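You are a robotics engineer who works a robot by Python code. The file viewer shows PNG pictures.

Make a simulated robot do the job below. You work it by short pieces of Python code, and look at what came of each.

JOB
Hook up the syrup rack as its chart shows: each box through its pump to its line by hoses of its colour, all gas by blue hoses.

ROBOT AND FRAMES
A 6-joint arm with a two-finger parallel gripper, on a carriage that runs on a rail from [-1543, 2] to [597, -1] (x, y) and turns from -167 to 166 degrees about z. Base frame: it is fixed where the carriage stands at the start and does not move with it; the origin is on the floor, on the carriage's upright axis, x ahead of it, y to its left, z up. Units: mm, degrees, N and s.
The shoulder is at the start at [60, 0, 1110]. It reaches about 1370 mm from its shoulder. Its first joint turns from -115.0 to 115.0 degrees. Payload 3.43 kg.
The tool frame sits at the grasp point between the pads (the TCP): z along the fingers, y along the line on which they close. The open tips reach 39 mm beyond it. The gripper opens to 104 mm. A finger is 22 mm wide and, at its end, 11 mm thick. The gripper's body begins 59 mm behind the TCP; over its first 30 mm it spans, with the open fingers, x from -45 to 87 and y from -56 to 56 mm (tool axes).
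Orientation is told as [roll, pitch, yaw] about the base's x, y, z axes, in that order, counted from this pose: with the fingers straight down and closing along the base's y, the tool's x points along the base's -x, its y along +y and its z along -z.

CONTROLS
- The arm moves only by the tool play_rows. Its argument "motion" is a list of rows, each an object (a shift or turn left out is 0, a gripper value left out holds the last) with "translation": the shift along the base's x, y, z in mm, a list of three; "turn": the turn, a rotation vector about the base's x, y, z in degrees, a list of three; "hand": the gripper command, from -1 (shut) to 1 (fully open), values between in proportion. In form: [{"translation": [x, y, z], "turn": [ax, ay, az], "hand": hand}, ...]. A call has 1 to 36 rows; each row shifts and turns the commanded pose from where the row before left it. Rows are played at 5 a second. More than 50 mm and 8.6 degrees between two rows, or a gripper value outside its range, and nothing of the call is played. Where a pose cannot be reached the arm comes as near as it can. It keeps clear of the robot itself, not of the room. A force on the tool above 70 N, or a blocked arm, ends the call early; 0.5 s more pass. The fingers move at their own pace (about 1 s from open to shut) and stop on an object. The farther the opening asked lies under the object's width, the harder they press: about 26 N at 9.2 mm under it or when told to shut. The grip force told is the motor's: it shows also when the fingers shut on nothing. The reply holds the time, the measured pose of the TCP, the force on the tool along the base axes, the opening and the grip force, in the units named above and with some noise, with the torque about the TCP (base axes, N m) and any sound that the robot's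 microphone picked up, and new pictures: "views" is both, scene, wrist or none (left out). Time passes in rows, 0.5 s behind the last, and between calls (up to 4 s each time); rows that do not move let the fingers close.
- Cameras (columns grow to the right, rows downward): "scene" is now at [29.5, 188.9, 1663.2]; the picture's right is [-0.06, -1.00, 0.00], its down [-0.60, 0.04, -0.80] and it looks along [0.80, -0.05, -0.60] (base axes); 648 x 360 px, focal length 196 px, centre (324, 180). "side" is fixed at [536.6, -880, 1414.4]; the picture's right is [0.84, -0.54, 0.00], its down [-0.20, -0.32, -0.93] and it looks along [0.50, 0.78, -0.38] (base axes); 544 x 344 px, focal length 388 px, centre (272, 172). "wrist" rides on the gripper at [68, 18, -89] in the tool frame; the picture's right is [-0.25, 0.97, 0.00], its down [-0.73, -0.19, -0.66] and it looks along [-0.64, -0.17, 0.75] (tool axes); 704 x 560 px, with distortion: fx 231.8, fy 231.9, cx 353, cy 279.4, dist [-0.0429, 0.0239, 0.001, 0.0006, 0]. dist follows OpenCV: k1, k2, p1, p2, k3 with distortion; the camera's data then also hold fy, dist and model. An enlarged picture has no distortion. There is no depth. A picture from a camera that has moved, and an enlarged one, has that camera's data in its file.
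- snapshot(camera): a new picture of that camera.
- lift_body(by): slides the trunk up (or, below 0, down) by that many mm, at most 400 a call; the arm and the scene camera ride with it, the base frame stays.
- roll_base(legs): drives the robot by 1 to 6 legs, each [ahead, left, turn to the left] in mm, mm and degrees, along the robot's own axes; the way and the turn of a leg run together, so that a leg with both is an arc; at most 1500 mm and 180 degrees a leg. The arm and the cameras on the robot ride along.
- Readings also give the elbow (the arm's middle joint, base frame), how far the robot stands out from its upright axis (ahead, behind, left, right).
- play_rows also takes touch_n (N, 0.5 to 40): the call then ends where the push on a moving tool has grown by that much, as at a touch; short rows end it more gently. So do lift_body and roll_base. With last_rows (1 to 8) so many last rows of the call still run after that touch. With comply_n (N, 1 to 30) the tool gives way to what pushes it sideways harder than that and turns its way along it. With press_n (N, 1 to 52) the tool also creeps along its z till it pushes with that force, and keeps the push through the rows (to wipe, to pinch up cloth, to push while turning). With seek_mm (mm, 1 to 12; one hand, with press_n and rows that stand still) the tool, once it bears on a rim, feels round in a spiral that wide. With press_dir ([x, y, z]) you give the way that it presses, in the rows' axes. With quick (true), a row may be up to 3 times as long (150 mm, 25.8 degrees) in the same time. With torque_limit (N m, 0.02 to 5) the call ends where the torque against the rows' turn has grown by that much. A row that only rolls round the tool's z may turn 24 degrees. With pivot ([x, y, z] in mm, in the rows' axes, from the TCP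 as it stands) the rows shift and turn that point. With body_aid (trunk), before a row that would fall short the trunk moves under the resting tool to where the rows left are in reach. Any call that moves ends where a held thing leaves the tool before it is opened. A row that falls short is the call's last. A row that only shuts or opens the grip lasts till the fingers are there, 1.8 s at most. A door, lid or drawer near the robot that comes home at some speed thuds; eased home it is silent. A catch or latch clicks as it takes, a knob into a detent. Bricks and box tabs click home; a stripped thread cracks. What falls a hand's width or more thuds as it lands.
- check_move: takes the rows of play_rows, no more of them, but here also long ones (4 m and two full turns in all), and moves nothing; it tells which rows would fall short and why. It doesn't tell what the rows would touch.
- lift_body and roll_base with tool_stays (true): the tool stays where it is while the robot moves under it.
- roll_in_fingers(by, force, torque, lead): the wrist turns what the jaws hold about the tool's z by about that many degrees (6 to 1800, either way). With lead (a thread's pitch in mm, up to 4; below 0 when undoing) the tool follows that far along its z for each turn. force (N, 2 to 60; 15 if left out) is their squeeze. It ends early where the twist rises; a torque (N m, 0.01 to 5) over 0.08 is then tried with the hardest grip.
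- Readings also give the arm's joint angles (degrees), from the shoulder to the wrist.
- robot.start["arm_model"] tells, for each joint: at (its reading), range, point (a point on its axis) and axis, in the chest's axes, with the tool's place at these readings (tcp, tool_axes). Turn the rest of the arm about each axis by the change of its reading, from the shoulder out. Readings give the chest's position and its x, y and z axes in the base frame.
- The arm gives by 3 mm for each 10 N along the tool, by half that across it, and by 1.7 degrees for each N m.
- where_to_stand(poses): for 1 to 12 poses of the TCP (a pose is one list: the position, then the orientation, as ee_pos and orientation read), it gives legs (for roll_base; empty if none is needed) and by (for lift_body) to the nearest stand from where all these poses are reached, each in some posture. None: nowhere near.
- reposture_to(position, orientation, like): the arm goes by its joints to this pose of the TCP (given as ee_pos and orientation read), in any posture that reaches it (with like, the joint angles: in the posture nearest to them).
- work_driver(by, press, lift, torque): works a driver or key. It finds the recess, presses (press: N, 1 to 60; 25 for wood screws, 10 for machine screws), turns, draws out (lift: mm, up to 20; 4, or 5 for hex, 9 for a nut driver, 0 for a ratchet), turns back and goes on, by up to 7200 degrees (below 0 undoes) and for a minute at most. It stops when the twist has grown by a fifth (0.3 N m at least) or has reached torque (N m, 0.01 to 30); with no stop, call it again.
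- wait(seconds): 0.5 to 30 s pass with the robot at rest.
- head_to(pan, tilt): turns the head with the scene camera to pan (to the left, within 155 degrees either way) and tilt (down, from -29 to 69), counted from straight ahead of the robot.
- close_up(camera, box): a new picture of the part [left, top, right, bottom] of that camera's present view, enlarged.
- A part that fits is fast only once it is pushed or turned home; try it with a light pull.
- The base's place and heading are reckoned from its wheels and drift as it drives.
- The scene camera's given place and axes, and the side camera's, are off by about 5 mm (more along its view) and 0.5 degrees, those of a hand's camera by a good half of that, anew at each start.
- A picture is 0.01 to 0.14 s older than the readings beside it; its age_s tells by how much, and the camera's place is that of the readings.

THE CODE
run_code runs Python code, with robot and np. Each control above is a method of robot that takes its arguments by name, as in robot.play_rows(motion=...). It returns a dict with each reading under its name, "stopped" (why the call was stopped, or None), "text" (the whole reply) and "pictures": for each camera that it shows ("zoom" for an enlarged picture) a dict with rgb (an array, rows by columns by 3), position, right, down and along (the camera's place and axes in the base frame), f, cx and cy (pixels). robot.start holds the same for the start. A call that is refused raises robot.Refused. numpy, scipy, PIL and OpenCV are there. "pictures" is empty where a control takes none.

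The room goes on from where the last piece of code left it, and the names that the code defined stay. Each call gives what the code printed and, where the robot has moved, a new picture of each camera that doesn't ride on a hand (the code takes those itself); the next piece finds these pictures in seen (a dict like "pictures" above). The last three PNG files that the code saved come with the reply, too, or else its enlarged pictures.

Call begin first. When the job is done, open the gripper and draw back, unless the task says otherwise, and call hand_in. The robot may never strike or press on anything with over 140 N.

Request:
begin()

```text
The code runs in /workdir/runs/start0.
clock: 0.0
ee_pos: [810.5, 35.6, 1353.5]
orientation: [-0.1, 0.0, 0.0]
wrist_force: [0.4, -0.1, -0.1]
moment: [-0.01, -0.03, 0.0]
grip_width: 104.0
grasp_force: 0.1
joint angles: [-2.7, 23.4, 0.0, 92.2, 0.0, 64.4, 2.7]
elbow: [375.5, 12.4, 1721.9]
trunk travel left (down, up): [-725.0, 265.0]
robot x, y, heading: [-1.6, -0.6, 0.3]
stands out: [865.0, 1774.0, 394.0, 247.0]
chest position: [0.2, 0.6, 1110.2]
chest axes: [[1.0, 0.0, 0.0], [0.0, 1.0, 0.0], [0.0, 0.0, 1.0]]
head pan, tilt: [-3.7, 37.1]
at 0 s; pictures: scene, side
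```

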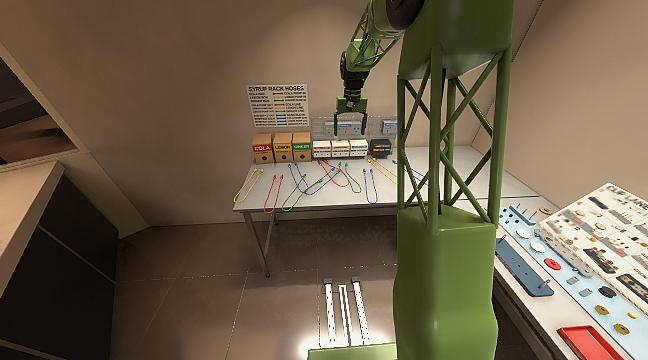

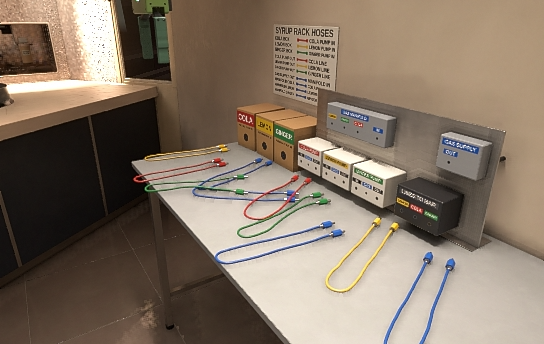

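```python
import os, json
from PIL import Image
print(robot.start.keys())
print(robot.start['arm_model'])
def save(p,name):
    Image.fromarray(np.asarray(p['rgb']).astype(np.uint8)).save(name)
r=robot.close_up(camera='side',box=[262,15,352,110]); save(r['pictures']['zoom'],'a.png'); print(r['text'])
r=robot.close_up(camera='side',box=[225,85,375,200]); save(r['pictures']['zoom'],'b.png')
r=robot.close_up(camera='side',box=[340,110,510,245]); save(r['pictures']['zoom'],'c.png')
```

```text
dict_keys(['stopped', 'text', 'clock', 'ee_pos', 'orientation', 'wrist_force', 'moment', 'grip_width', 'grasp_force', 'joint angles', 'elbow', 'trunk travel left (down, up)', 'robot x, y, heading', 'stands out', 'chest position', 'chest axes', 'head pan, tilt', 'pictures', 'arm_model'])
{'at': [-2.67, 23.36, 0.0, 92.25, 0.0, 64.39, 2.67], 'range': [[-112.0, 112.0], [-18.0, 155.0], [0.0, 0.0], [2.0, 147.0], [-164.0, 164.0], [-115.0, 115.0], [-172.0, 172.0]], 'point': [[60.0, 0.0, -100.0], [60.0, 0.0, 0.0], [142.0, 3.8, 190.0], [375.9, 14.7, 615.0], [528.5, 21.8, 593.3], [810.3, 34.9, 458.0], [810.3, 34.9, 388.0]], 'axis': [[0.0, 0.0, -1.0], [-0.0465, 0.9989, 0.0], [0.0, 0.0, 0.0], [-0.0465, 0.9989, 0.0], [0.9008, 0.0419, -0.4322], [-0.0465, 0.9989, -0.0001], [0.0, -0.0001, -1.0]], 'slides': [False, False, False, False, False, False, False], 'tcp': [810.3, 34.9, 243.6], 'tool_axes': [[-1.0, 0.0, 0.0], [0.0, 1.0, -0.0001], [0.0, -0.0001, -1.0]]}
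3.62 times; it has an f, cx and cy of its own
at 0 s; pictures: a.png, b.png, c.png
```

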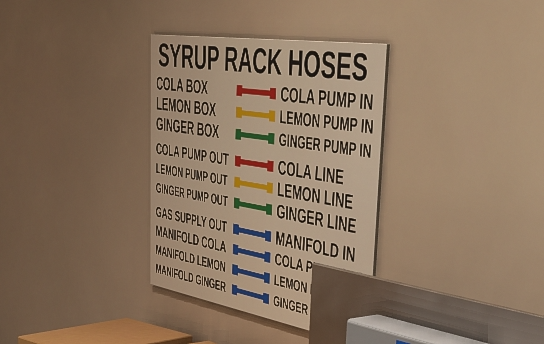

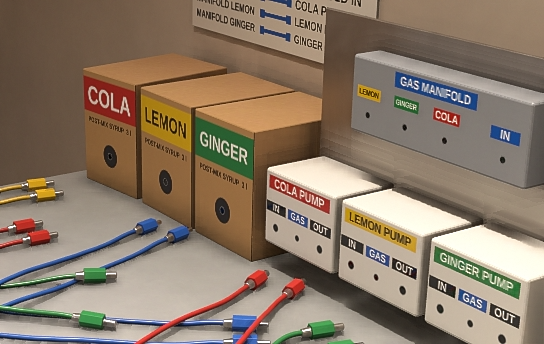

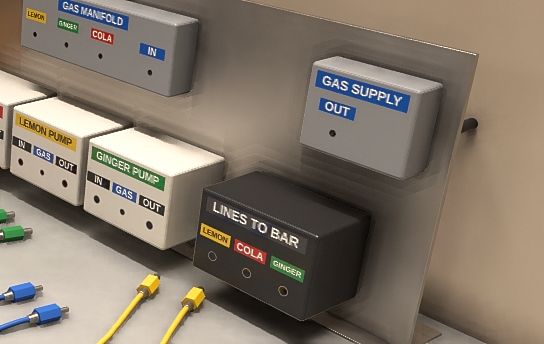

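```python
r=robot.close_up(camera='scene',box=[240,80,320,135]); save(r['pictures']['zoom'],'a.png'); print(r['text'])
r=robot.close_up(camera='scene',box=[225,100,445,225]); save(r['pictures']['zoom'],'b.png')
r=robot.snapshot(camera='wrist'); save(r['pictures']['wrist'],'c.png')
print({k:v for k,v in r['pictures']['wrist'].items() if k!='rgb'})
print(r['text'])
```

```text
6.55 times; it has an f, cx and cy of its own
{'position': array([ 742.6,   52.6, 1442.3]), 'right': array([ 0.2522,  0.9677, -0.0014]), 'down': array([ 0.7299, -0.1893,  0.6568]), 'along': array([ 0.6353, -0.1666, -0.7541]), 'f': 231.8, 'cx': 353.0, 'cy': 279.4, 'fy': 231.9, 'dist': array([-0.0429,  0.0239,  0.001 ,  0.0006,  0.    ]), 'model': 'radial', 'age_s': 0.039}
taken
at 0 s; pictures: a.png, b.png, c.png
```

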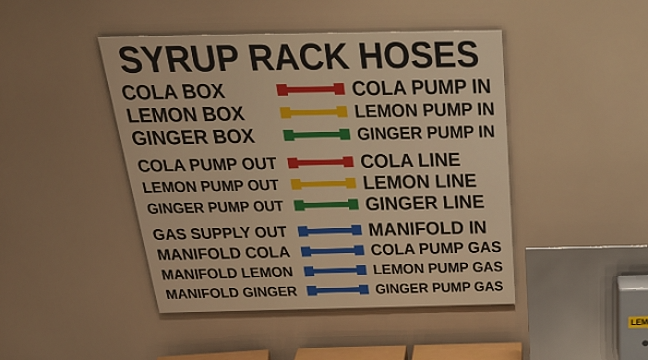

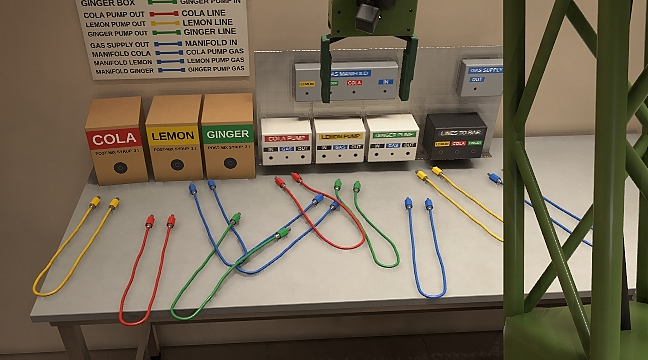

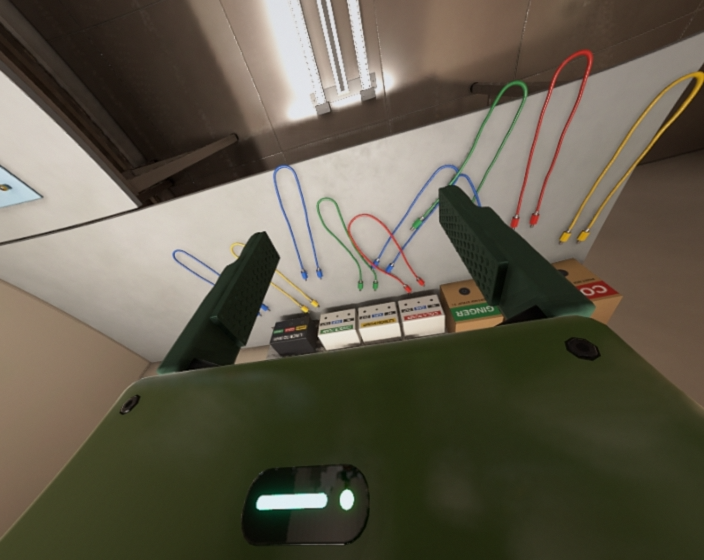

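```python
import cv2, time
from scipy.spatial.transform import Rotation as Rot
np.set_printoptions(precision=1,suppress=True,linewidth=160)
def ray(c,u,v):
    fy=c.get('fy',c['f'])
    if c.get('dist') is not None and np.any(c.get('dist')):
        K=np.array([[c['f'],0,c['cx']],[0,fy,c['cy']],[0,0,1.]])
        x,y=cv2.undistortPointsIter(np.array([[[u,v]]],float),K,np.array(c['dist'],float),None,None,(3,50,1e-9))[0,0]
    else:
        x=(u-c['cx'])/c['f']; y=(v-c['cy'])/fy
    d=np.array(c['along'])+x*np.array(c['right'])+y*np.array(c['down'])
    return np.array(c['position'],float),d/np.linalg.norm(d)
def proj(c,P):
    P=np.atleast_2d(np.array(P,float))-np.array(c['position'])
    M=np.array([c['right'],c['down'],c['along']])
    q=P@np.linalg.inv(M)
    x=q[:,0]/q[:,2]; y=q[:,1]/q[:,2]
    if c.get('dist') is not None:
        k1,k2,p1,p2,k3=c['dist']; r2=x*x+y*y
        s=1+k1*r2+k2*r2*r2+k3*r2**3
        x,y=x*s+2*p1*x*y+p2*(r2+2*x*x), y*s+p1*(r2+2*y*y)+2*p2*x*y
    return np.squeeze(np.stack([c['f']*x+c['cx'],c.get('fy',c['f'])*y+c['cy']],1))
def tri(obs):
    A=np.zeros((3,3));b=np.zeros(3);L=[]
    for c,u,v in obs:
        o,d=ray(c,u,v); M=np.eye(3)-np.outer(d,d);A+=M;b+=M@o;L.append((o,M))
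    p=np.linalg.solve(A,b)
    return p,np.array([np.linalg.norm(M@(p-o)) for o,M in L])
def onz(c,u,v,z):
    o,d=ray(c,u,v); return o+d*(z-o[2])/d[2]
def onplane(c,u,v,p0,n):
    o,d=ray(c,u,v); return o+d*np.dot(np.array(p0)-o,n)/np.dot(d,n)
def zoom(cam,box,name=None):
    r=robot.close_up(camera=cam,box=[int(round(x)) for x in box]); p=r['pictures']['zoom']
    if name: save(p,name)
    return p
def snap(name=None,cam='wrist'):
    p=robot.snapshot(camera=cam)['pictures'][cam]
    if name: save(p,name)
    return p
s1=zoom('scene',[225,100,445,225]); d1=zoom('side',[225,85,375,200]); d2=zoom('side',[340,110,510,245])
print({k:v for k,v in s1.items() if k!='rgb'})
for n,o in {'colabox':[(s1,120,167),(d1,110,156)],'gingerbox':[(s1,230,163),(d1,222,209)],'manIN':[(s1,385,91),(d1,502,160)],'manLEM':[(s1,308,93),(d1,367,115)],
 'colaIN':[(s1,271,157),(d1,275,228)],'gingOUT':[(s1,408,153),(d2,149,226)],'redplug':[(s1,295,176),(d1,295,288)],'yelplug':[(s1,438,171),(d2,195,298)],'lineLem':[(s1,441,152),(d2,212,256)]}.items():
    print(n,*tri(o))
```

```text
{'position': array([  29.5,  188.9, 1663.2]), 'right': array([-0.1, -1. ,  0. ]), 'down': array([-0.6,  0. , -0.8]), 'along': array([ 0.8, -0.1, -0.6]), 'f': 565.1, 'cx': 292.3, 'cy': 230.4, 'age_s': 0.048}
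colabox [1329.6  554.4  911.9] [4.1 4.1]
gingerbox [1332.4  269.4  912.7] [5.2 5.2]
manIN [1383.6 -136.5 1076.9] [2.6 2.6]
manLEM [1383.4   61.6 1077.4] [2.9 2.9]
colaIN [1336.3  161.1  922.1] [3. 3.]
gingOUT [1333.  -203.6  922.6] [2.9 2.9]
redplug [1320.6   98.7  870.2] [2.6 2.6]
yelplug [1318.3 -288.2  874.1] [4.3 4.3]
lineLem [1331.8 -292.4  923.6] [3.4 3.4]
at 0 s; pictures: 008_zoom.png, 009_zoom.png, 010_zoom.png
```

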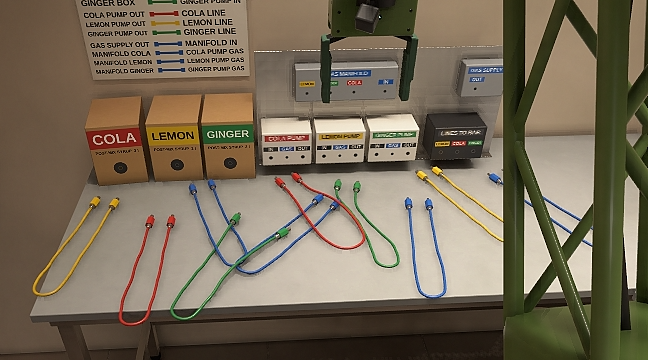

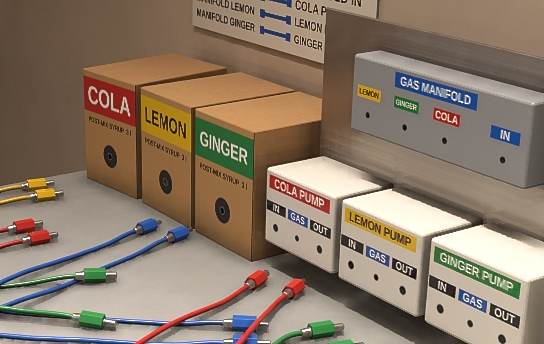

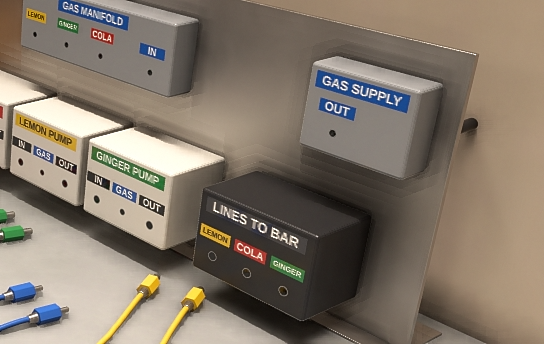

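```python
r=robot.roll_base(legs=[[350,0,0]]); print(r['text'])
w=snap('c.png')
```

```text
clock: 2.6
ee_pos: [1160.0, 33.4, 1352.4]
orientation: [-0.1, 0.0, 0.0]
wrist_force: [-0.8, 0.3, -0.1]
moment: [0.02, -0.02, 0.02]
grip_width: 104.0
grasp_force: 0.0
joint angles: [-2.7, 23.4, 0.0, 92.3, 0.0, 64.4, 2.7]
elbow: [726.0, 15.3, 1727.1]
trunk travel left (down, up): [-725.0, 265.0]
robot x, y, heading: [346.4, -2.6, -0.1]
stands out: [865.0, 2122.0, 394.0, 247.0]
chest position: [347.7, -0.4, 1110.1]
chest axes: [[1.0, 0.0, -0.0001], [0.0, 1.0, 0.0], [0.0001, 0.0, 1.0]]
head pan, tilt: [-3.7, 37.1]
at 3 s; pictures: scene, side, c.png
```

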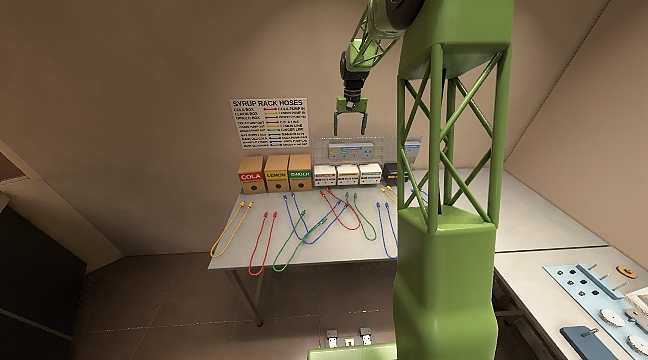

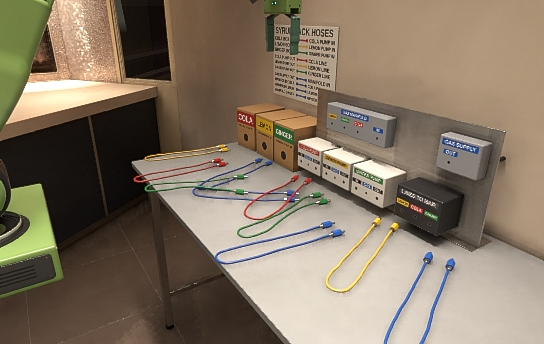

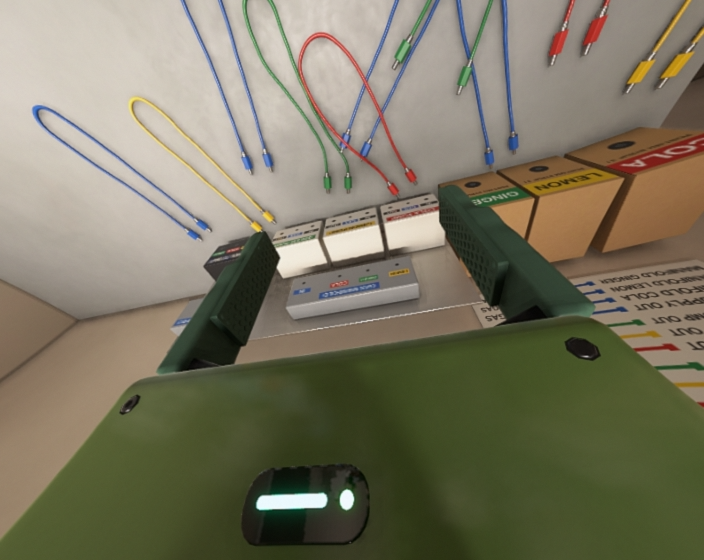

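```python
R0=np.diag([-1.,1,-1])
def Rof(rpy): return Rot.from_euler('xyz',rpy,degrees=True).as_matrix()@R0
def rpyof(R): return Rot.from_matrix(R@R0.T).as_euler('xyz',degrees=True)
S={'r':r}
def upd(r): 
    S['r']=r; return r
def pose():
    r=S['r']; return np.array(r['ee_pos'],float),Rof(r['orientation'])
def brief(r=None):
    r=r or S['r']
    print('pos',np.array(r['ee_pos']),'rpy',np.array(r['orientation']),'F',np.array(r['wrist_force']),'w',r['grip_width'],'g',r['grasp_force'],'stop',r['stopped'],[ (k,r[k]) for k in r if 'sound' in k or 'hear' in k])
def mkrows(p0,Ra,p1,Rb,step=40,astep=7,hand=None):
    d=np.array(p1,float)-p0; rv=Rot.from_matrix(Rb@Ra.T).as_rotvec(degrees=True)
    n=int(max(1,np.ceil(np.linalg.norm(d)/step),np.ceil(np.linalg.norm(rv)/astep)))
    rows=[{'translation':(d/n).tolist(),'turn':(rv/n).tolist()} for i in range(n)]
    if hand is not None:
        for x in rows: x['hand']=float(hand)
    return rows
def play(rows,**kw):
    for i in range(0,len(rows),36):
        r=upd(robot.play_rows(motion=rows[i:i+36],**kw))
        if r['stopped']: 
            print('STOPPED:',r['stopped']); break
    return r
def go(p,rpy=None,step=40,astep=7,hand=None,**kw):
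    p0,Ra=pose()
    Rb=Ra if rpy is None else (np.array(rpy) if np.ndim(rpy)==2 else Rof(rpy))
    return play(mkrows(p0,Ra,p,Rb,step,astep,hand),**kw)
def hw(w): return float(np.clip(w/52-1,-1,1))
V={}
r=go([1050,350,1150],[0,10,0]); brief(); V['a']=snap('a.png')
r=go([1050,0,1150],[0,10,0]); brief(); V['b']=snap('b.png')
r=go([1050,-350,1150],[0,10,0]); brief(); V['c']=snap('c.png')
print(r['text'])
```

```text
pos [1077.7  270.5 1205.4] rpy [ 0.   7.5 -0.2] F [ 0.3  0.3 -0.4] w 104.0 g 0.0 stop None []
pos [1048.9   -1.2 1148.9] rpy [-0.1 10.   0.2] F [-0.1  0.5  0.2] w 104.0 g 0.0 stop None []
pos [1051.4 -262.7 1149.8] rpy [ 0.2 10.   0.2] F [ 0.1 -0.2 -0.5] w 104.0 g 0.1 stop None []
clock: 8.4
ee_pos: [1051.4, -262.7, 1149.8]
orientation: [0.2, 10.0, 0.2]
wrist_force: [0.1, -0.2, -0.5]
moment: [0.02, 0.02, -0.02]
grip_width: 104.0
grasp_force: 0.1
joint angles: [21.2, 30.8, 0.0, 108.6, -4.6, 50.1, -18.1]
elbow: [776.1, -142.6, 1677.6]
out of reach, approached as far as the arm can: row 7 (row 7: the arm would meet the robot's body; short by 8.0 mm and 0.0 degrees)
joints allow a turn about the tool's z of: [190.0, -150.0]
trunk travel left (down, up): [-725.0, 265.0]
robot x, y, heading: [346.8, -2.6, -0.1]
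stands out: [809.0, 2123.0, 394.0, 329.0]
chest position: [348.1, -0.6, 1110.1]
chest axes: [[1.0, -0.0001, 0.0001], [0.0001, 1.0, 0.0001], [-0.0001, -0.0001, 1.0]]
head pan, tilt: [-3.7, 37.1]
at 8 s; pictures: scene, side, a.png, b.png, c.png
```

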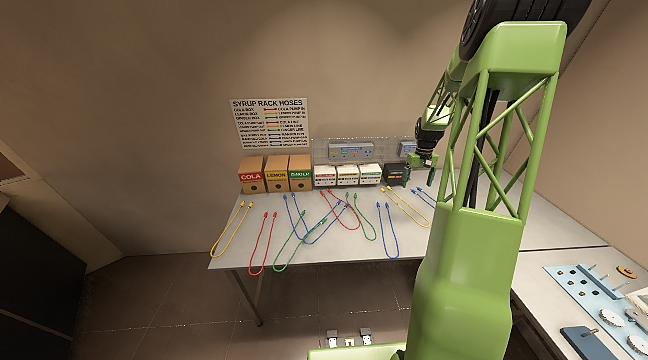

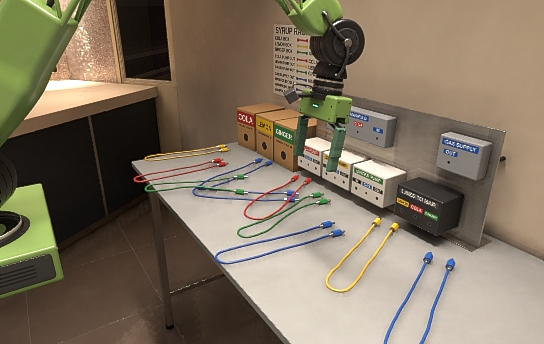

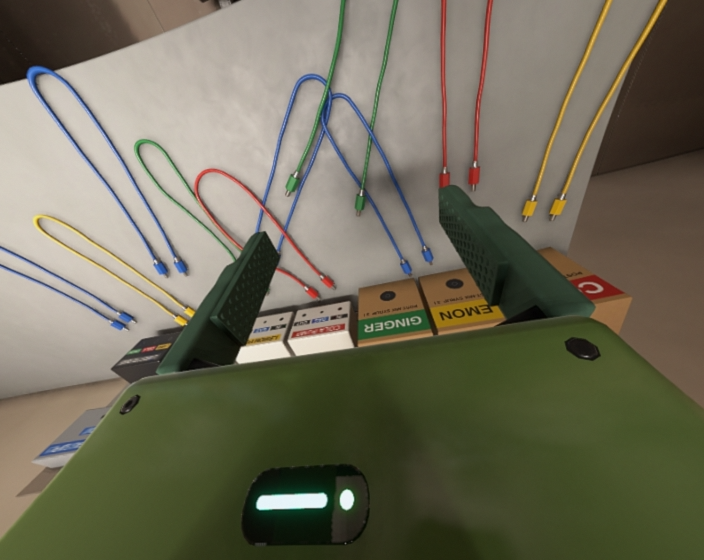

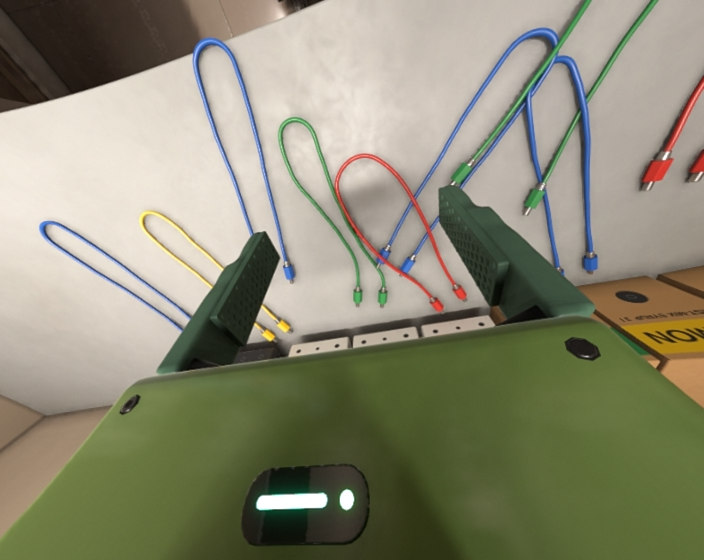

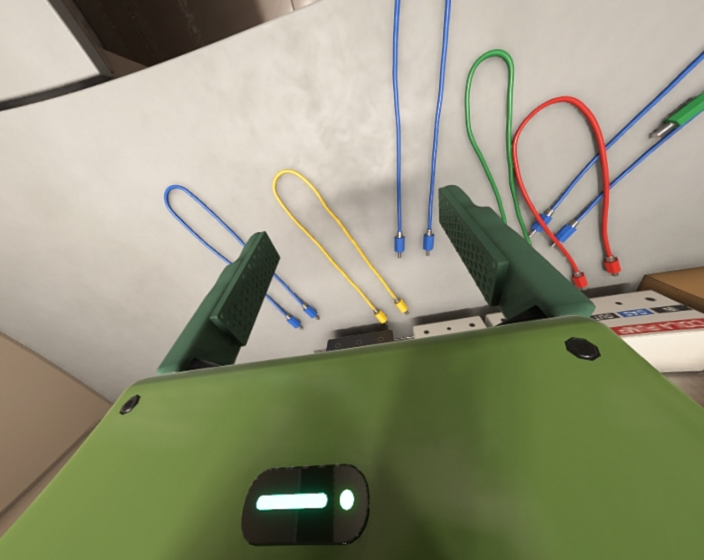

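```python
def chk(p,rpy):
    p0,Ra=pose(); Rb=Rof(rpy)
    rows=[{'translation':(np.array(p)-p0).tolist(),'turn':Rot.from_matrix(Rb@Ra.T).as_rotvec(degrees=True).tolist()}]
    r=robot.check_move(motion=rows); return r
for p,o in [([1290,554,940],[0,-30,0]),([1290,-400,940],[0,-30,0]),([1350,-450,1100],[0,-30,0]),([1150,600,890],[0,-30,0]),([1200,-550,890],[0,-30,30]),([1100,250,890],[0,-30,0]),([1290,270,940],[0,-30,0]),([1050,-350,1150],[0,10,0])]:
    print(p,o,chk(p,o)['text'])
    print('   ',robot.where_to_stand(poses=[list(p)+list(o)])['text'])
```

```text
[1290, 554, 940] [0, -30, 0] would fall short: row 1 (row 1: the arm would meet the robot's body; short by 286.0 mm and 13.0 degrees; no clear posture reaches the last pose from here; with body_aid the robot looks for a place from which the rows are in reach)
    legs: [[0.0, 0.0, 15.0]]
by: 0.0
[1290, -400, 940] [0, -30, 0] would fall short: row 1 (row 1: the arm would meet the robot's body; short by 344.0 mm and 40.0 degrees; no clear posture reaches the last pose from here; it does with the tool turned by [-26.0, 0.0, -15.0] degrees about the base axes; with body_aid the robot looks for a place from which the rows are in reach)
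    legs: [[0.0, 0.0, -15.0]]
by: 0.0
[1350, -450, 1100] [0, -30, 0] would fall short: row 1 (row 1: the arm would meet the robot's body; short by 355.0 mm and 40.0 degrees; no clear posture reaches the last pose from here; with body_aid the robot looks for a place from which the rows are in reach)
    legs: [[76.1, -0.5, 0.0], [0.0, 0.0, -15.0]]
by: 0.0
[1150, 600, 890] [0, -30, 0] would fall short: row 1 (row 1: the arm would meet the robot's body; short by 365.0 mm and 16.0 degrees; no clear posture reaches the last pose from here; with body_aid the robot looks for a place from which the rows are in reach)
    legs: [[0.0, 0.0, -30.0]]
by: 0.0
[1200, -550, 890] [0, -30, 30] would fall short: row 1 (row 1: the arm would meet the robot's body; short by 415.0 mm and 49.0 degrees; no clear posture reaches the last pose from here; with body_aid the robot looks for a place from which the rows are in reach)
    legs: [[0.0, 0.0, -30.0]]
by: 0.0
[1100, 250, 890] [0, -30, 0] would fall short: row 1 (row 1: the arm can't take that pose from this posture; short by 225.0 mm and 15.0 degrees; no clear posture reaches the last pose from here; it does with the tool turned by [9.0, 11.0, 5.0] degrees about the base axes; with body_aid the robot looks for a place from which the rows are in reach)
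    legs: [[-73.9, -0.3, 0.0]]
by: 0.0
[1290, 270, 940] [0, -30, 0] every row is in reach
    legs: []
by: 0.0
[1050, -350, 1150] [0, 10, 0] would fall short: row 1 (row 1: the arm would meet the robot's body; short by 87.0 mm and 0.0 degrees; no clear posture reaches the last pose from here; it does with the tool turned by [-30.0, 0.0, 5.0] degrees about the base axes; with body_aid the robot looks for a place from which the rows are in reach)
    legs: [[0.0, 0.0, -15.0]]
by: 0.0
at 8 s; pictures: scene, side
```

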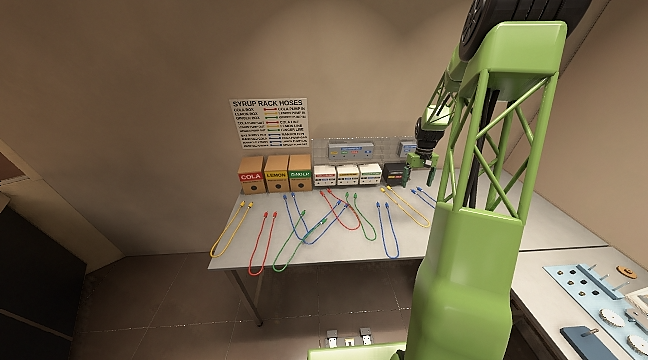

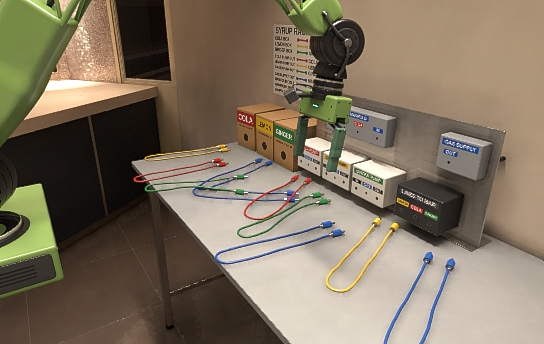

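```python
r=go([1100,0,1150],[0,-20,0]); brief(); print(r['joint angles'])
def chk2(pts):
    p0,Ra=pose(); rows=[]
    for p,o in pts:
        Rb=Rof(o); rows.append({'translation':(np.array(p)-p0).tolist(),'turn':Rot.from_matrix(Rb@Ra.T).as_rotvec(degrees=True).tolist()}); p0=np.array(p,float);Ra=Rb
    return robot.check_move(motion=rows)['text']
for x,z,pt in [(1290,940,-30),(1350,1100,-30),(1150,890,-30),(1100,890,-30),(1100,890,0),(1100,890,-20)]:
    print(x,z,pt,chk2([([x,0,z],[0,pt,0])]+[([x,y,z],[0,pt,0]) for y in range(100,601,25)])[:200])
def ortho(c,z,x0=950,x1=1420,y0=-750,y1=750,s=1.0):
    ys=np.arange(y1,y0,-1/s); xs=np.arange(x1,x0,-1/s)
    X,Y=np.meshgrid(xs,ys,indexing='ij'); P=np.stack([X.ravel(),Y.ravel(),np.full(X.size,z)],1)
    uv=proj(c,P).astype(np.float32); 
    front=((P-c['position'])@c['along']>0)
    uv[~front]=-10
    return cv2.remap(np.asarray(c['rgb']).astype(np.uint8),uv[:,0].reshape(X.shape),uv[:,1].reshape(X.shape),cv2.INTER_CUBIC)
im=np.vstack([ortho(V[k],865,x0=880,s=0.8) for k in 'abc']); Image.fromarray(im).save('a.png')
```

```text
pos [1099.7   -0.7 1148.5] rpy [ -0.1 -19.9  -0.1] F [-0.2 -0.7  0. ] w 104.0 g 0.1 stop None []
[-0.1, 25.0, 0.0, 123.0, -0.6, 12.1, 0.7]
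1290 940 -30 would fall short: row 11, 12, 13, 14, 15, 16, 17, 18, 19, 20, 21, 22 (row 11: the arm would meet the robot's body; short by 25.0 mm and 0.0 degrees; no clear posture reaches the last pose from here; w
1350 1100 -30 would fall short: row 11, 12, 13, 14, 15, 16, 17, 18, 19, 20, 21, 22 (row 11: the arm would meet the robot's body; short by 3.0 mm and 0.0 degrees; no clear posture reaches the last pose from here; wi
1150 890 -30 would fall short: row 8, 9, 10, 11, 12, 13, 14, 15, 16, 17, 18, 19, 20, 21, 22 (row 8: the arm would meet the robot's body; short by 5.0 mm and 0.0 degrees; no clear posture reaches the last pose from
1100 890 -30 would fall short: row 8, 9, 10, 11, 12, 13, 14, 15, 16, 17, 18, 19, 20, 21, 22 (row 8: the arm would meet the robot's body; short by 25.0 mm and 0.0 degrees; no clear posture reaches the last pose fro
1100 890 0 would fall short: row 9, 10, 11, 12, 13, 14, 15, 16, 17, 18, 19, 20, 21, 22 (row 9: the arm would meet the robot's body; short by 8.0 mm and 0.0 degrees; no clear posture reaches the last pose from he
1100 890 -20 would fall short: row 8, 9, 10, 11, 12, 13, 14, 15, 16, 17, 18, 19, 20, 21, 22 (row 8: the arm would meet the robot's body; short by 11.0 mm and 0.0 degrees; no clear posture reaches the last pose fro
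at 10 s; pictures: scene, side, a.png
```

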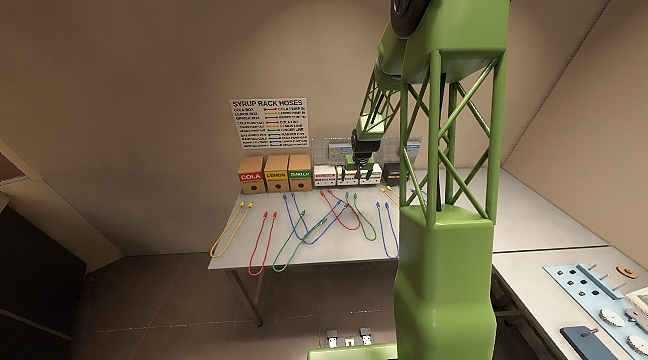

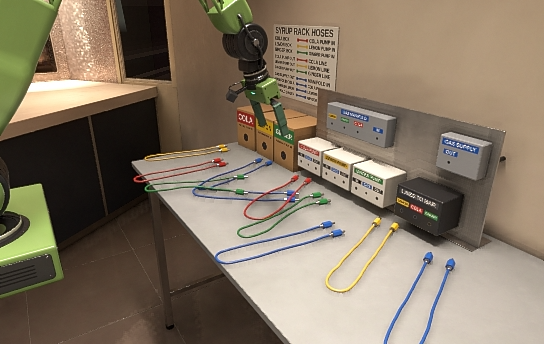

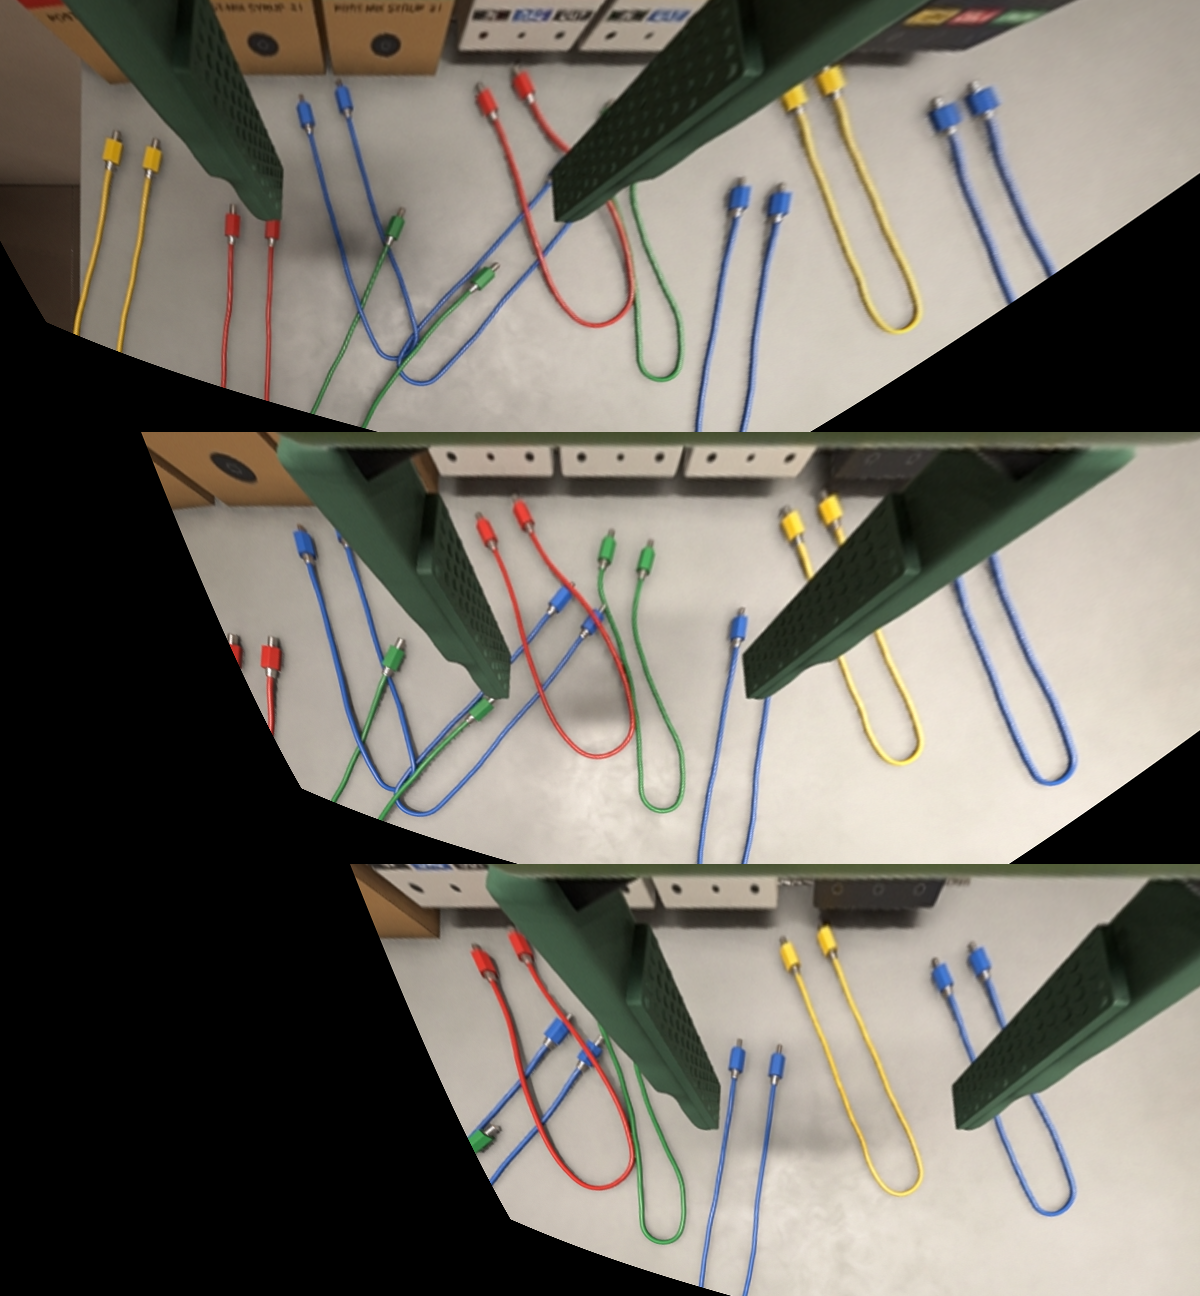

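```python
r=go([1100,0,1150],[0,0,0]); brief()
r=upd(robot.lift_body(by=-380,tool_stays=True)); print(r['text'])
r=go([1150,0,1060],[0,-30,0]); brief(); print(r['joint angles'])
V['d']=snap('a.png')
V['d1']=zoom('wrist',[250,130,470,305],'b.png')
V['s']=zoom('side',[240,90,360,200],'c.png')
```

```text
pos [1098.6    0.8 1149.6] rpy [ 0.3 -0.2 -0.1] F [ 0.1  0.4 -0.2] w 104.0 g 0.1 stop None []
clock: 17.6
ee_pos: [1098.9, 0.7, 1150.1]
orientation: [0.3, -0.2, -0.1]
wrist_force: [0.9, -0.3, 0.9]
moment: [0.01, 0.0, 0.0]
grip_width: 104.0
grasp_force: 0.1
joint angles: [0.1, 15.3, 0.0, 82.9, 0.3, 81.6, 0.0]
elbow: [633.7, -1.1, 1387.0]
trunk travel left (down, up): [-345.0, 645.0]
robot x, y, heading: [346.8, -2.6, -0.1]
stands out: [794.0, 2123.0, 394.0, 247.0]
chest position: [349.4, 1.0, 731.7]
chest axes: [[1.0, 0.0, 0.0001], [0.0, 1.0, 0.0], [-0.0001, 0.0, 1.0]]
head pan, tilt: [-3.7, 37.1]
pos [1149.9   -1.2 1061.1] rpy [ -0.1 -29.8  -0.1] F [ 0.3  0.  -0.3] w 104.0 g 0.0 stop None []
[0.0, 12.7, 0.0, 101.8, -0.2, 35.8, 0.2]
at 19 s; pictures: scene, side, a.png, b.png, c.png
```

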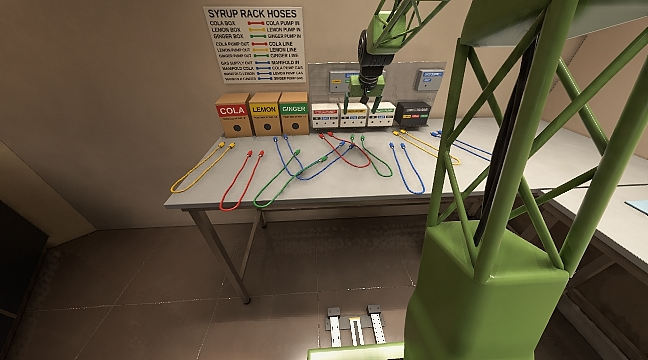

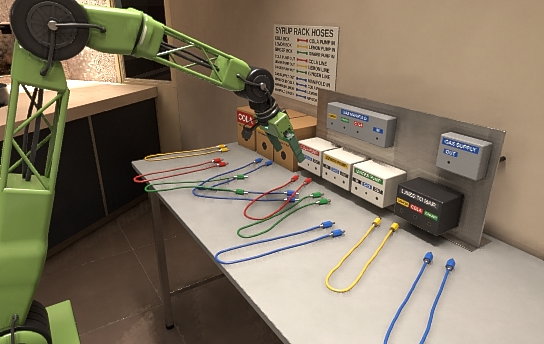

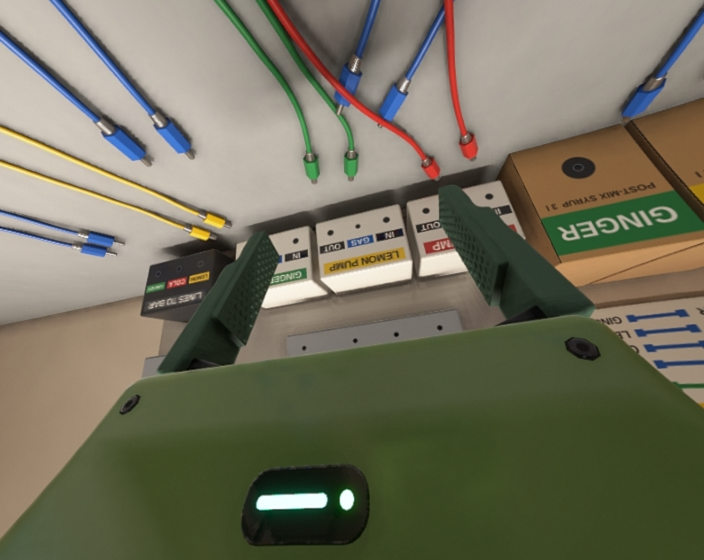

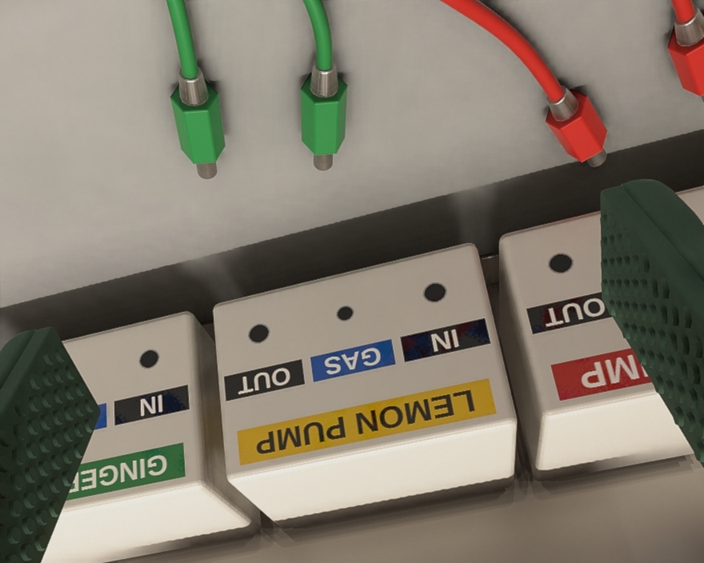

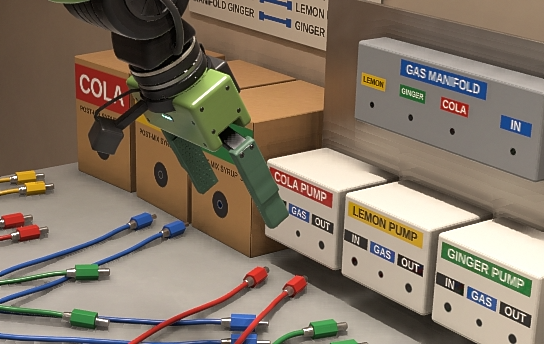

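```python
def wcam():
    p,R=pose(); c=dict(V['d']); 
    c['position']=p+R@np.array([68,18,-89.]); c['right']=R@CAMR[0]; c['down']=R@CAMR[1]; c['along']=R@CAMR[2]; c.pop('rgb'); return c
p,R=pose(); CAMR=np.array([R.T@V['d'][k] for k in('right','down','along')]); print(np.round(CAMR,4).tolist(), R.T@(V['d']['position']-p))
def zoomat(P,half=60,name=None):
    u,v=proj(wcam(),P); hx=half; hy=half*560/704
    u=np.clip(u,hx,704-hx); v=np.clip(v,hy,560-hy)
    box=[int(round(x)) for x in [u-hx,v-hy,u+hx,v+hy]]
    r=robot.close_up(camera='wrist',box=box); c=r['pictures']['zoom']
    if name: save(c,name)
    return c
t=time.time(); r=robot.close_up(camera='wrist',box=[250,130,470,305]); print(r.keys(), time.time()-t); print({k:(np.round(v,4).tolist() if k!='rgb' else v.shape) for k,v in r['pictures']['zoom'].items()})
def rectx(c,x,y0,y1,z0,z1,s=4):
    ys=y1-np.arange(int((y1-y0)*s))/s; zs=z1-np.arange(int((z1-z0)*s))/s
    Z,Y=np.meshgrid(zs,ys,indexing='ij'); P=np.stack([np.full(Y.size,x),Y.ravel(),Z.ravel()],1)
    uv=proj(c,P).astype(np.float32)
    return cv2.remap(np.asarray(c['rgb']).astype(np.uint8),uv[:,0].reshape(Y.shape),uv[:,1].reshape(Y.shape),cv2.INTER_CUBIC)
r=go([1230,-20,990],[0,-30,0]); brief()
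c=zoomat([1333,-22,922],110,'a.png'); V['e']=c
Image.fromarray(rectx(c,1333,-130,90,890,1000)).save('b.png')
snap('c.png')
```

```text
[[-0.2542, 0.9672, 0.0001], [-0.7307, -0.1919, -0.6552], [-0.6337, -0.1666, 0.7554]] [ 69.1  18.  -88.6]
dict_keys(['stopped', 'text', '3.14 times; it has an f, cx and cy of its own', 'pictures']) 0.9606664180755615
{'position': [1046.0, 17.1, 1103.6], 'right': [0.2231, 0.9668, 0.1248], 'down': [0.3079, -0.1913, 0.932], 'along': [0.9249, -0.1695, -0.3403], 'f': 727.4, 'cx': 329.8, 'cy': 480.3, 'age_s': 0.05, 'rgb': (563, 704, 3)}
pos [1229.   -20.3  988.7] rpy [ -0.1 -30.2   0. ] F [ 0.  -1.3  0.1] w 104.0 g 0.0 stop None []
at 20 s; pictures: scene, side, a.png, b.png, c.png
```

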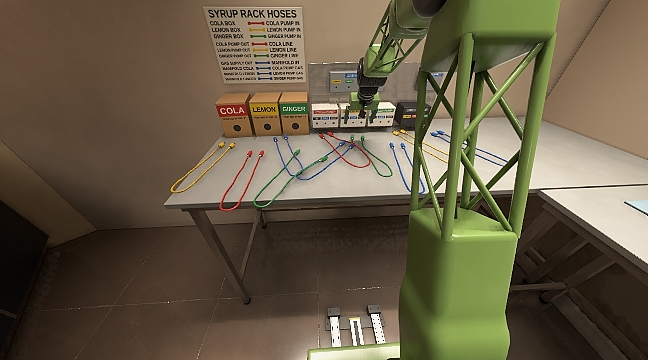

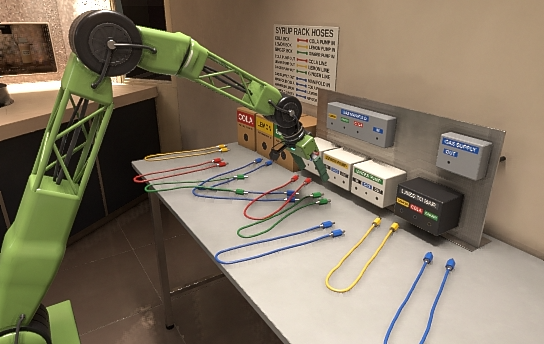

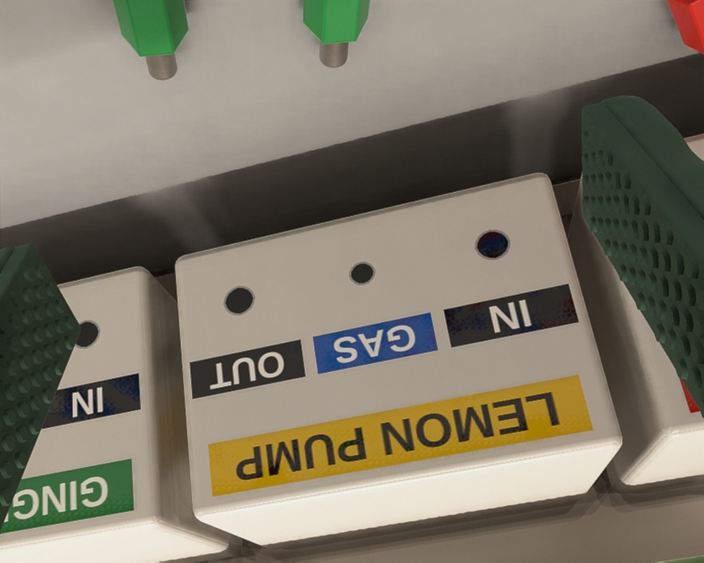

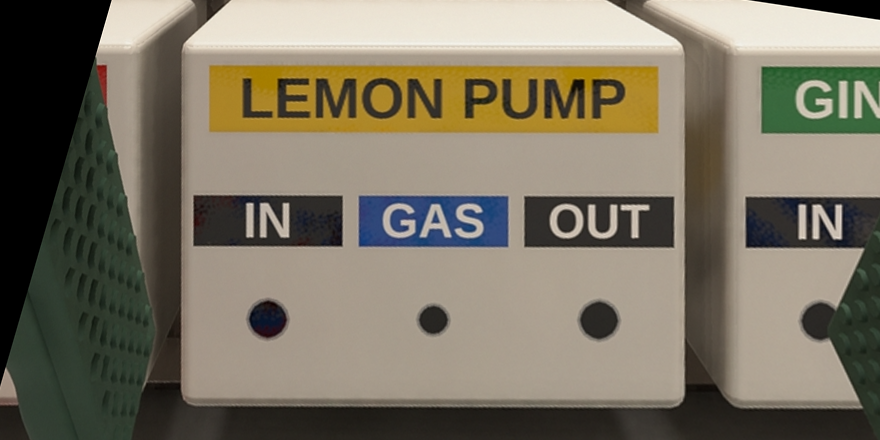

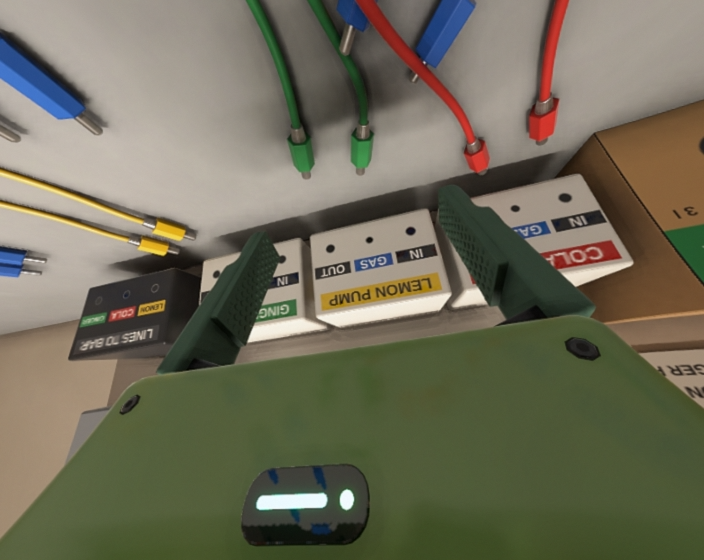

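```python
from scipy import ndimage as ndi
from scipy.optimize import least_squares
def findport(c,P,rad=4.5,win=12,s=8,ring=False):
    x,y,z=P; im=rectx(c,x,y-win,y+win,z-win,z+win,s); g=im.astype(float).mean(2)
    g=ndi.gaussian_filter(g,1.0)
    lo=np.percentile(g,2); hi=np.median(g); m=g<(lo+hi)/2
    lab,n=ndi.label(m); best=None
    for i in range(1,n+1):
        mm=ndi.binary_fill_holes(lab==i); a=mm.sum()/s/s; rr=np.sqrt(a/np.pi)
        if mm[0].any() or mm[-1].any() or mm[:,0].any() or mm[:,-1].any(): continue
        if abs(rr-rad)>1.3: continue
        cy,cx=ndi.center_of_mass(mm); d=np.hypot(cy-win*s,cx-win*s)
        if best is None or d<best[0]: best=(d,cx,cy,rr)
    if best is None: return None
    Q=np.array([x,y+win-best[1]/s,z+win-best[2]/s])
    return Q,proj(c,Q),best[3]
P0={'lemIN':[1333,23,920],'lemGAS':[1333,-18.3,920],'lemOUT':[1333,-60,920]}
for k,P in P0.items(): print(k,findport(V['e'],P,4.5 if 'GAS' not in k else 3.7))
OBS=[]
poses=[([1230,-20,990],[0,-30,0]),([1260,-20,960],[0,-30,0]),([1260,-20,980],[0,-15,0]),([1260,-20,990],[0,-45,0]),([1240,20,990],[0,-30,-20]),([1250,-60,990],[0,-30,20]),
([1250,-20,990],[15,-30,0]),([1250,-20,990],[-15,-30,0]),([1200,-20,1020],[0,-10,0]),([1220,60,1000],[0,-25,-30]),([1220,-100,1000],[0,-25,30]),([1270,-20,970],[0,-35,0]),([1180,-20,980],[0,-25,0]),([1240,-20,1030],[0,-5,0])]
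for p,o in poses:
    r=go(p,o); r=upd(robot.wait(seconds=0.5))
    c=zoomat([1333,-18,925],90)
    d={k:findport(c,P,4.5 if 'GAS' not in k else 3.7) for k,P in P0.items()}
    OBS.append((c,pose(),d)); p_,R_=pose()
    print(p_,rpyof(R_),R_.T@(c['position']-p_),[ (np.round(v[0][1:],1).tolist(),round(v[2],2)) if v else None for v in d.values()])
```

```text
lemIN (array([1333. ,   23.1,  920.3]), array([492.1, 244.2]), np.float64(4.6636378174019715))
lemGAS (array([1333. ,  -18.2,  920.1]), array([361.7, 272.9]), np.float64(3.589787848671827))
lemOUT (array([1333. ,  -59.6,  920. ]), array([238.7, 300.1]), np.float64(4.697111238422398))
[1230.2  -19.9  988.5] [ -0.1 -30.2  -0.1] [ 68.   18.6 -89. ] [([23.4, 918.5], np.float64(4.64)), ([-17.8, 918.4], np.float64(3.56)), ([-59.0, 918.4], np.float64(4.67))]
[1261.4  -20.2  960.8] [  0.  -29.7   0.5] [ 69.5  18.7 -89.8] [([24.0, 918.7], np.float64(4.62)), ([-17.2, 918.5], np.float64(3.56)), ([-58.4, 918.4], np.float64(4.66))]
[1259.5  -19.   980.6] [  0.  -15.3  -0.1] [ 69.4  17.3 -88.4] [([23.8, 919.4], np.float64(4.66)), ([-17.3, 919.3], np.float64(3.56)), ([-58.6, 919.2], np.float64(4.67))]
[1259.9  -20.7  991.4] [  0.1 -44.9   0. ] [ 68.9  19.1 -88.4] [([24.1, 919.1], np.float64(4.6)), ([-16.9, 919.0], np.float64(3.53)), ([-57.9, 918.9], np.float64(4.64))]
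[1239.1   21.2  989. ] [ -0.1 -30.1 -20. ] [ 68.5  17.9 -89.4] [([25.4, 918.6], np.float64(4.64)), ([-16.1, 918.4], np.float64(3.55)), ([-57.6, 918.3], np.float64(4.71))]
[1250.1  -59.6  990.6] [  0.1 -29.9  19.8] [ 68.3  18.4 -89.4] [([21.8, 920.6], np.float64(4.6)), ([-19.2, 920.5], np.float64(3.56)), ([-60.3, 920.5], np.float64(4.61))]
[1251.   -21.6  989.4] [ 14.6 -29.9   0.5] [ 69.2  19.3 -88.7] [([24.6, 918.0], np.float64(4.65)), ([-16.6, 917.8], np.float64(3.57)), ([-57.9, 917.8], np.float64(4.67))]
[1250.9  -17.7  990.4] [-14.7 -30.3  -0.1] [ 70.4  16.7 -88.7] [None, ([-16.9, 918.7], np.float64(3.56)), ([-58.1, 918.6], np.float64(4.66))]
[1198.1  -21.5 1020.1] [-0.1 -9.9  0. ] [ 68.4  18.  -89.2] [([23.7, 920.7], np.float64(4.69)), ([-17.7, 920.5], np.float64(3.6)), ([-59.2, 920.4], np.float64(4.7))]
[1219.6   60.6 1000.2] [  0.  -24.9 -30. ] [ 69.   17.8 -88.6] [([27.3, 918.7], np.float64(4.65)), ([-14.2, 918.5], np.float64(3.61)), ([-55.7, 918.4], np.float64(4.74))]
[1219.8 -101.3  998.9] [  0.  -25.1  29.8] [ 67.6  18.5 -89.7] [([20.3, 919.7], np.float64(4.66)), ([-20.7, 919.6], np.float64(3.53)), ([-61.8, 919.5], np.float64(4.66))]
[1271.1  -17.9  971.1] [  0. -35.   0.] [ 68.4  16.9 -89.3] [([24.5, 920.2], np.float64(4.6)), ([-16.5, 920.1], np.float64(3.54)), ([-57.5, 920.0], np.float64(4.64))]
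[1180.5  -20.8  979.1] [  0.2 -25.1  -0. ] [ 69.5  19.  -89.6] [([24.3, 918.3], np.float64(4.64)), ([-17.2, 918.2], np.float64(3.59)), ([-58.7, 918.1], np.float64(4.7))]
[1238.1  -19.9 1030.5] [-0.1 -4.8  0. ] [ 67.9  19.  -88.1] [([24.3, 921.1], np.float64(4.67)), ([-16.8, 920.9], np.float64(3.55)), ([-58.0, 920.9], np.float64(4.67))]
at 46 s; pictures: scene, side, 093_zoom.png, 096_zoom.png, 099_zoom.png
```

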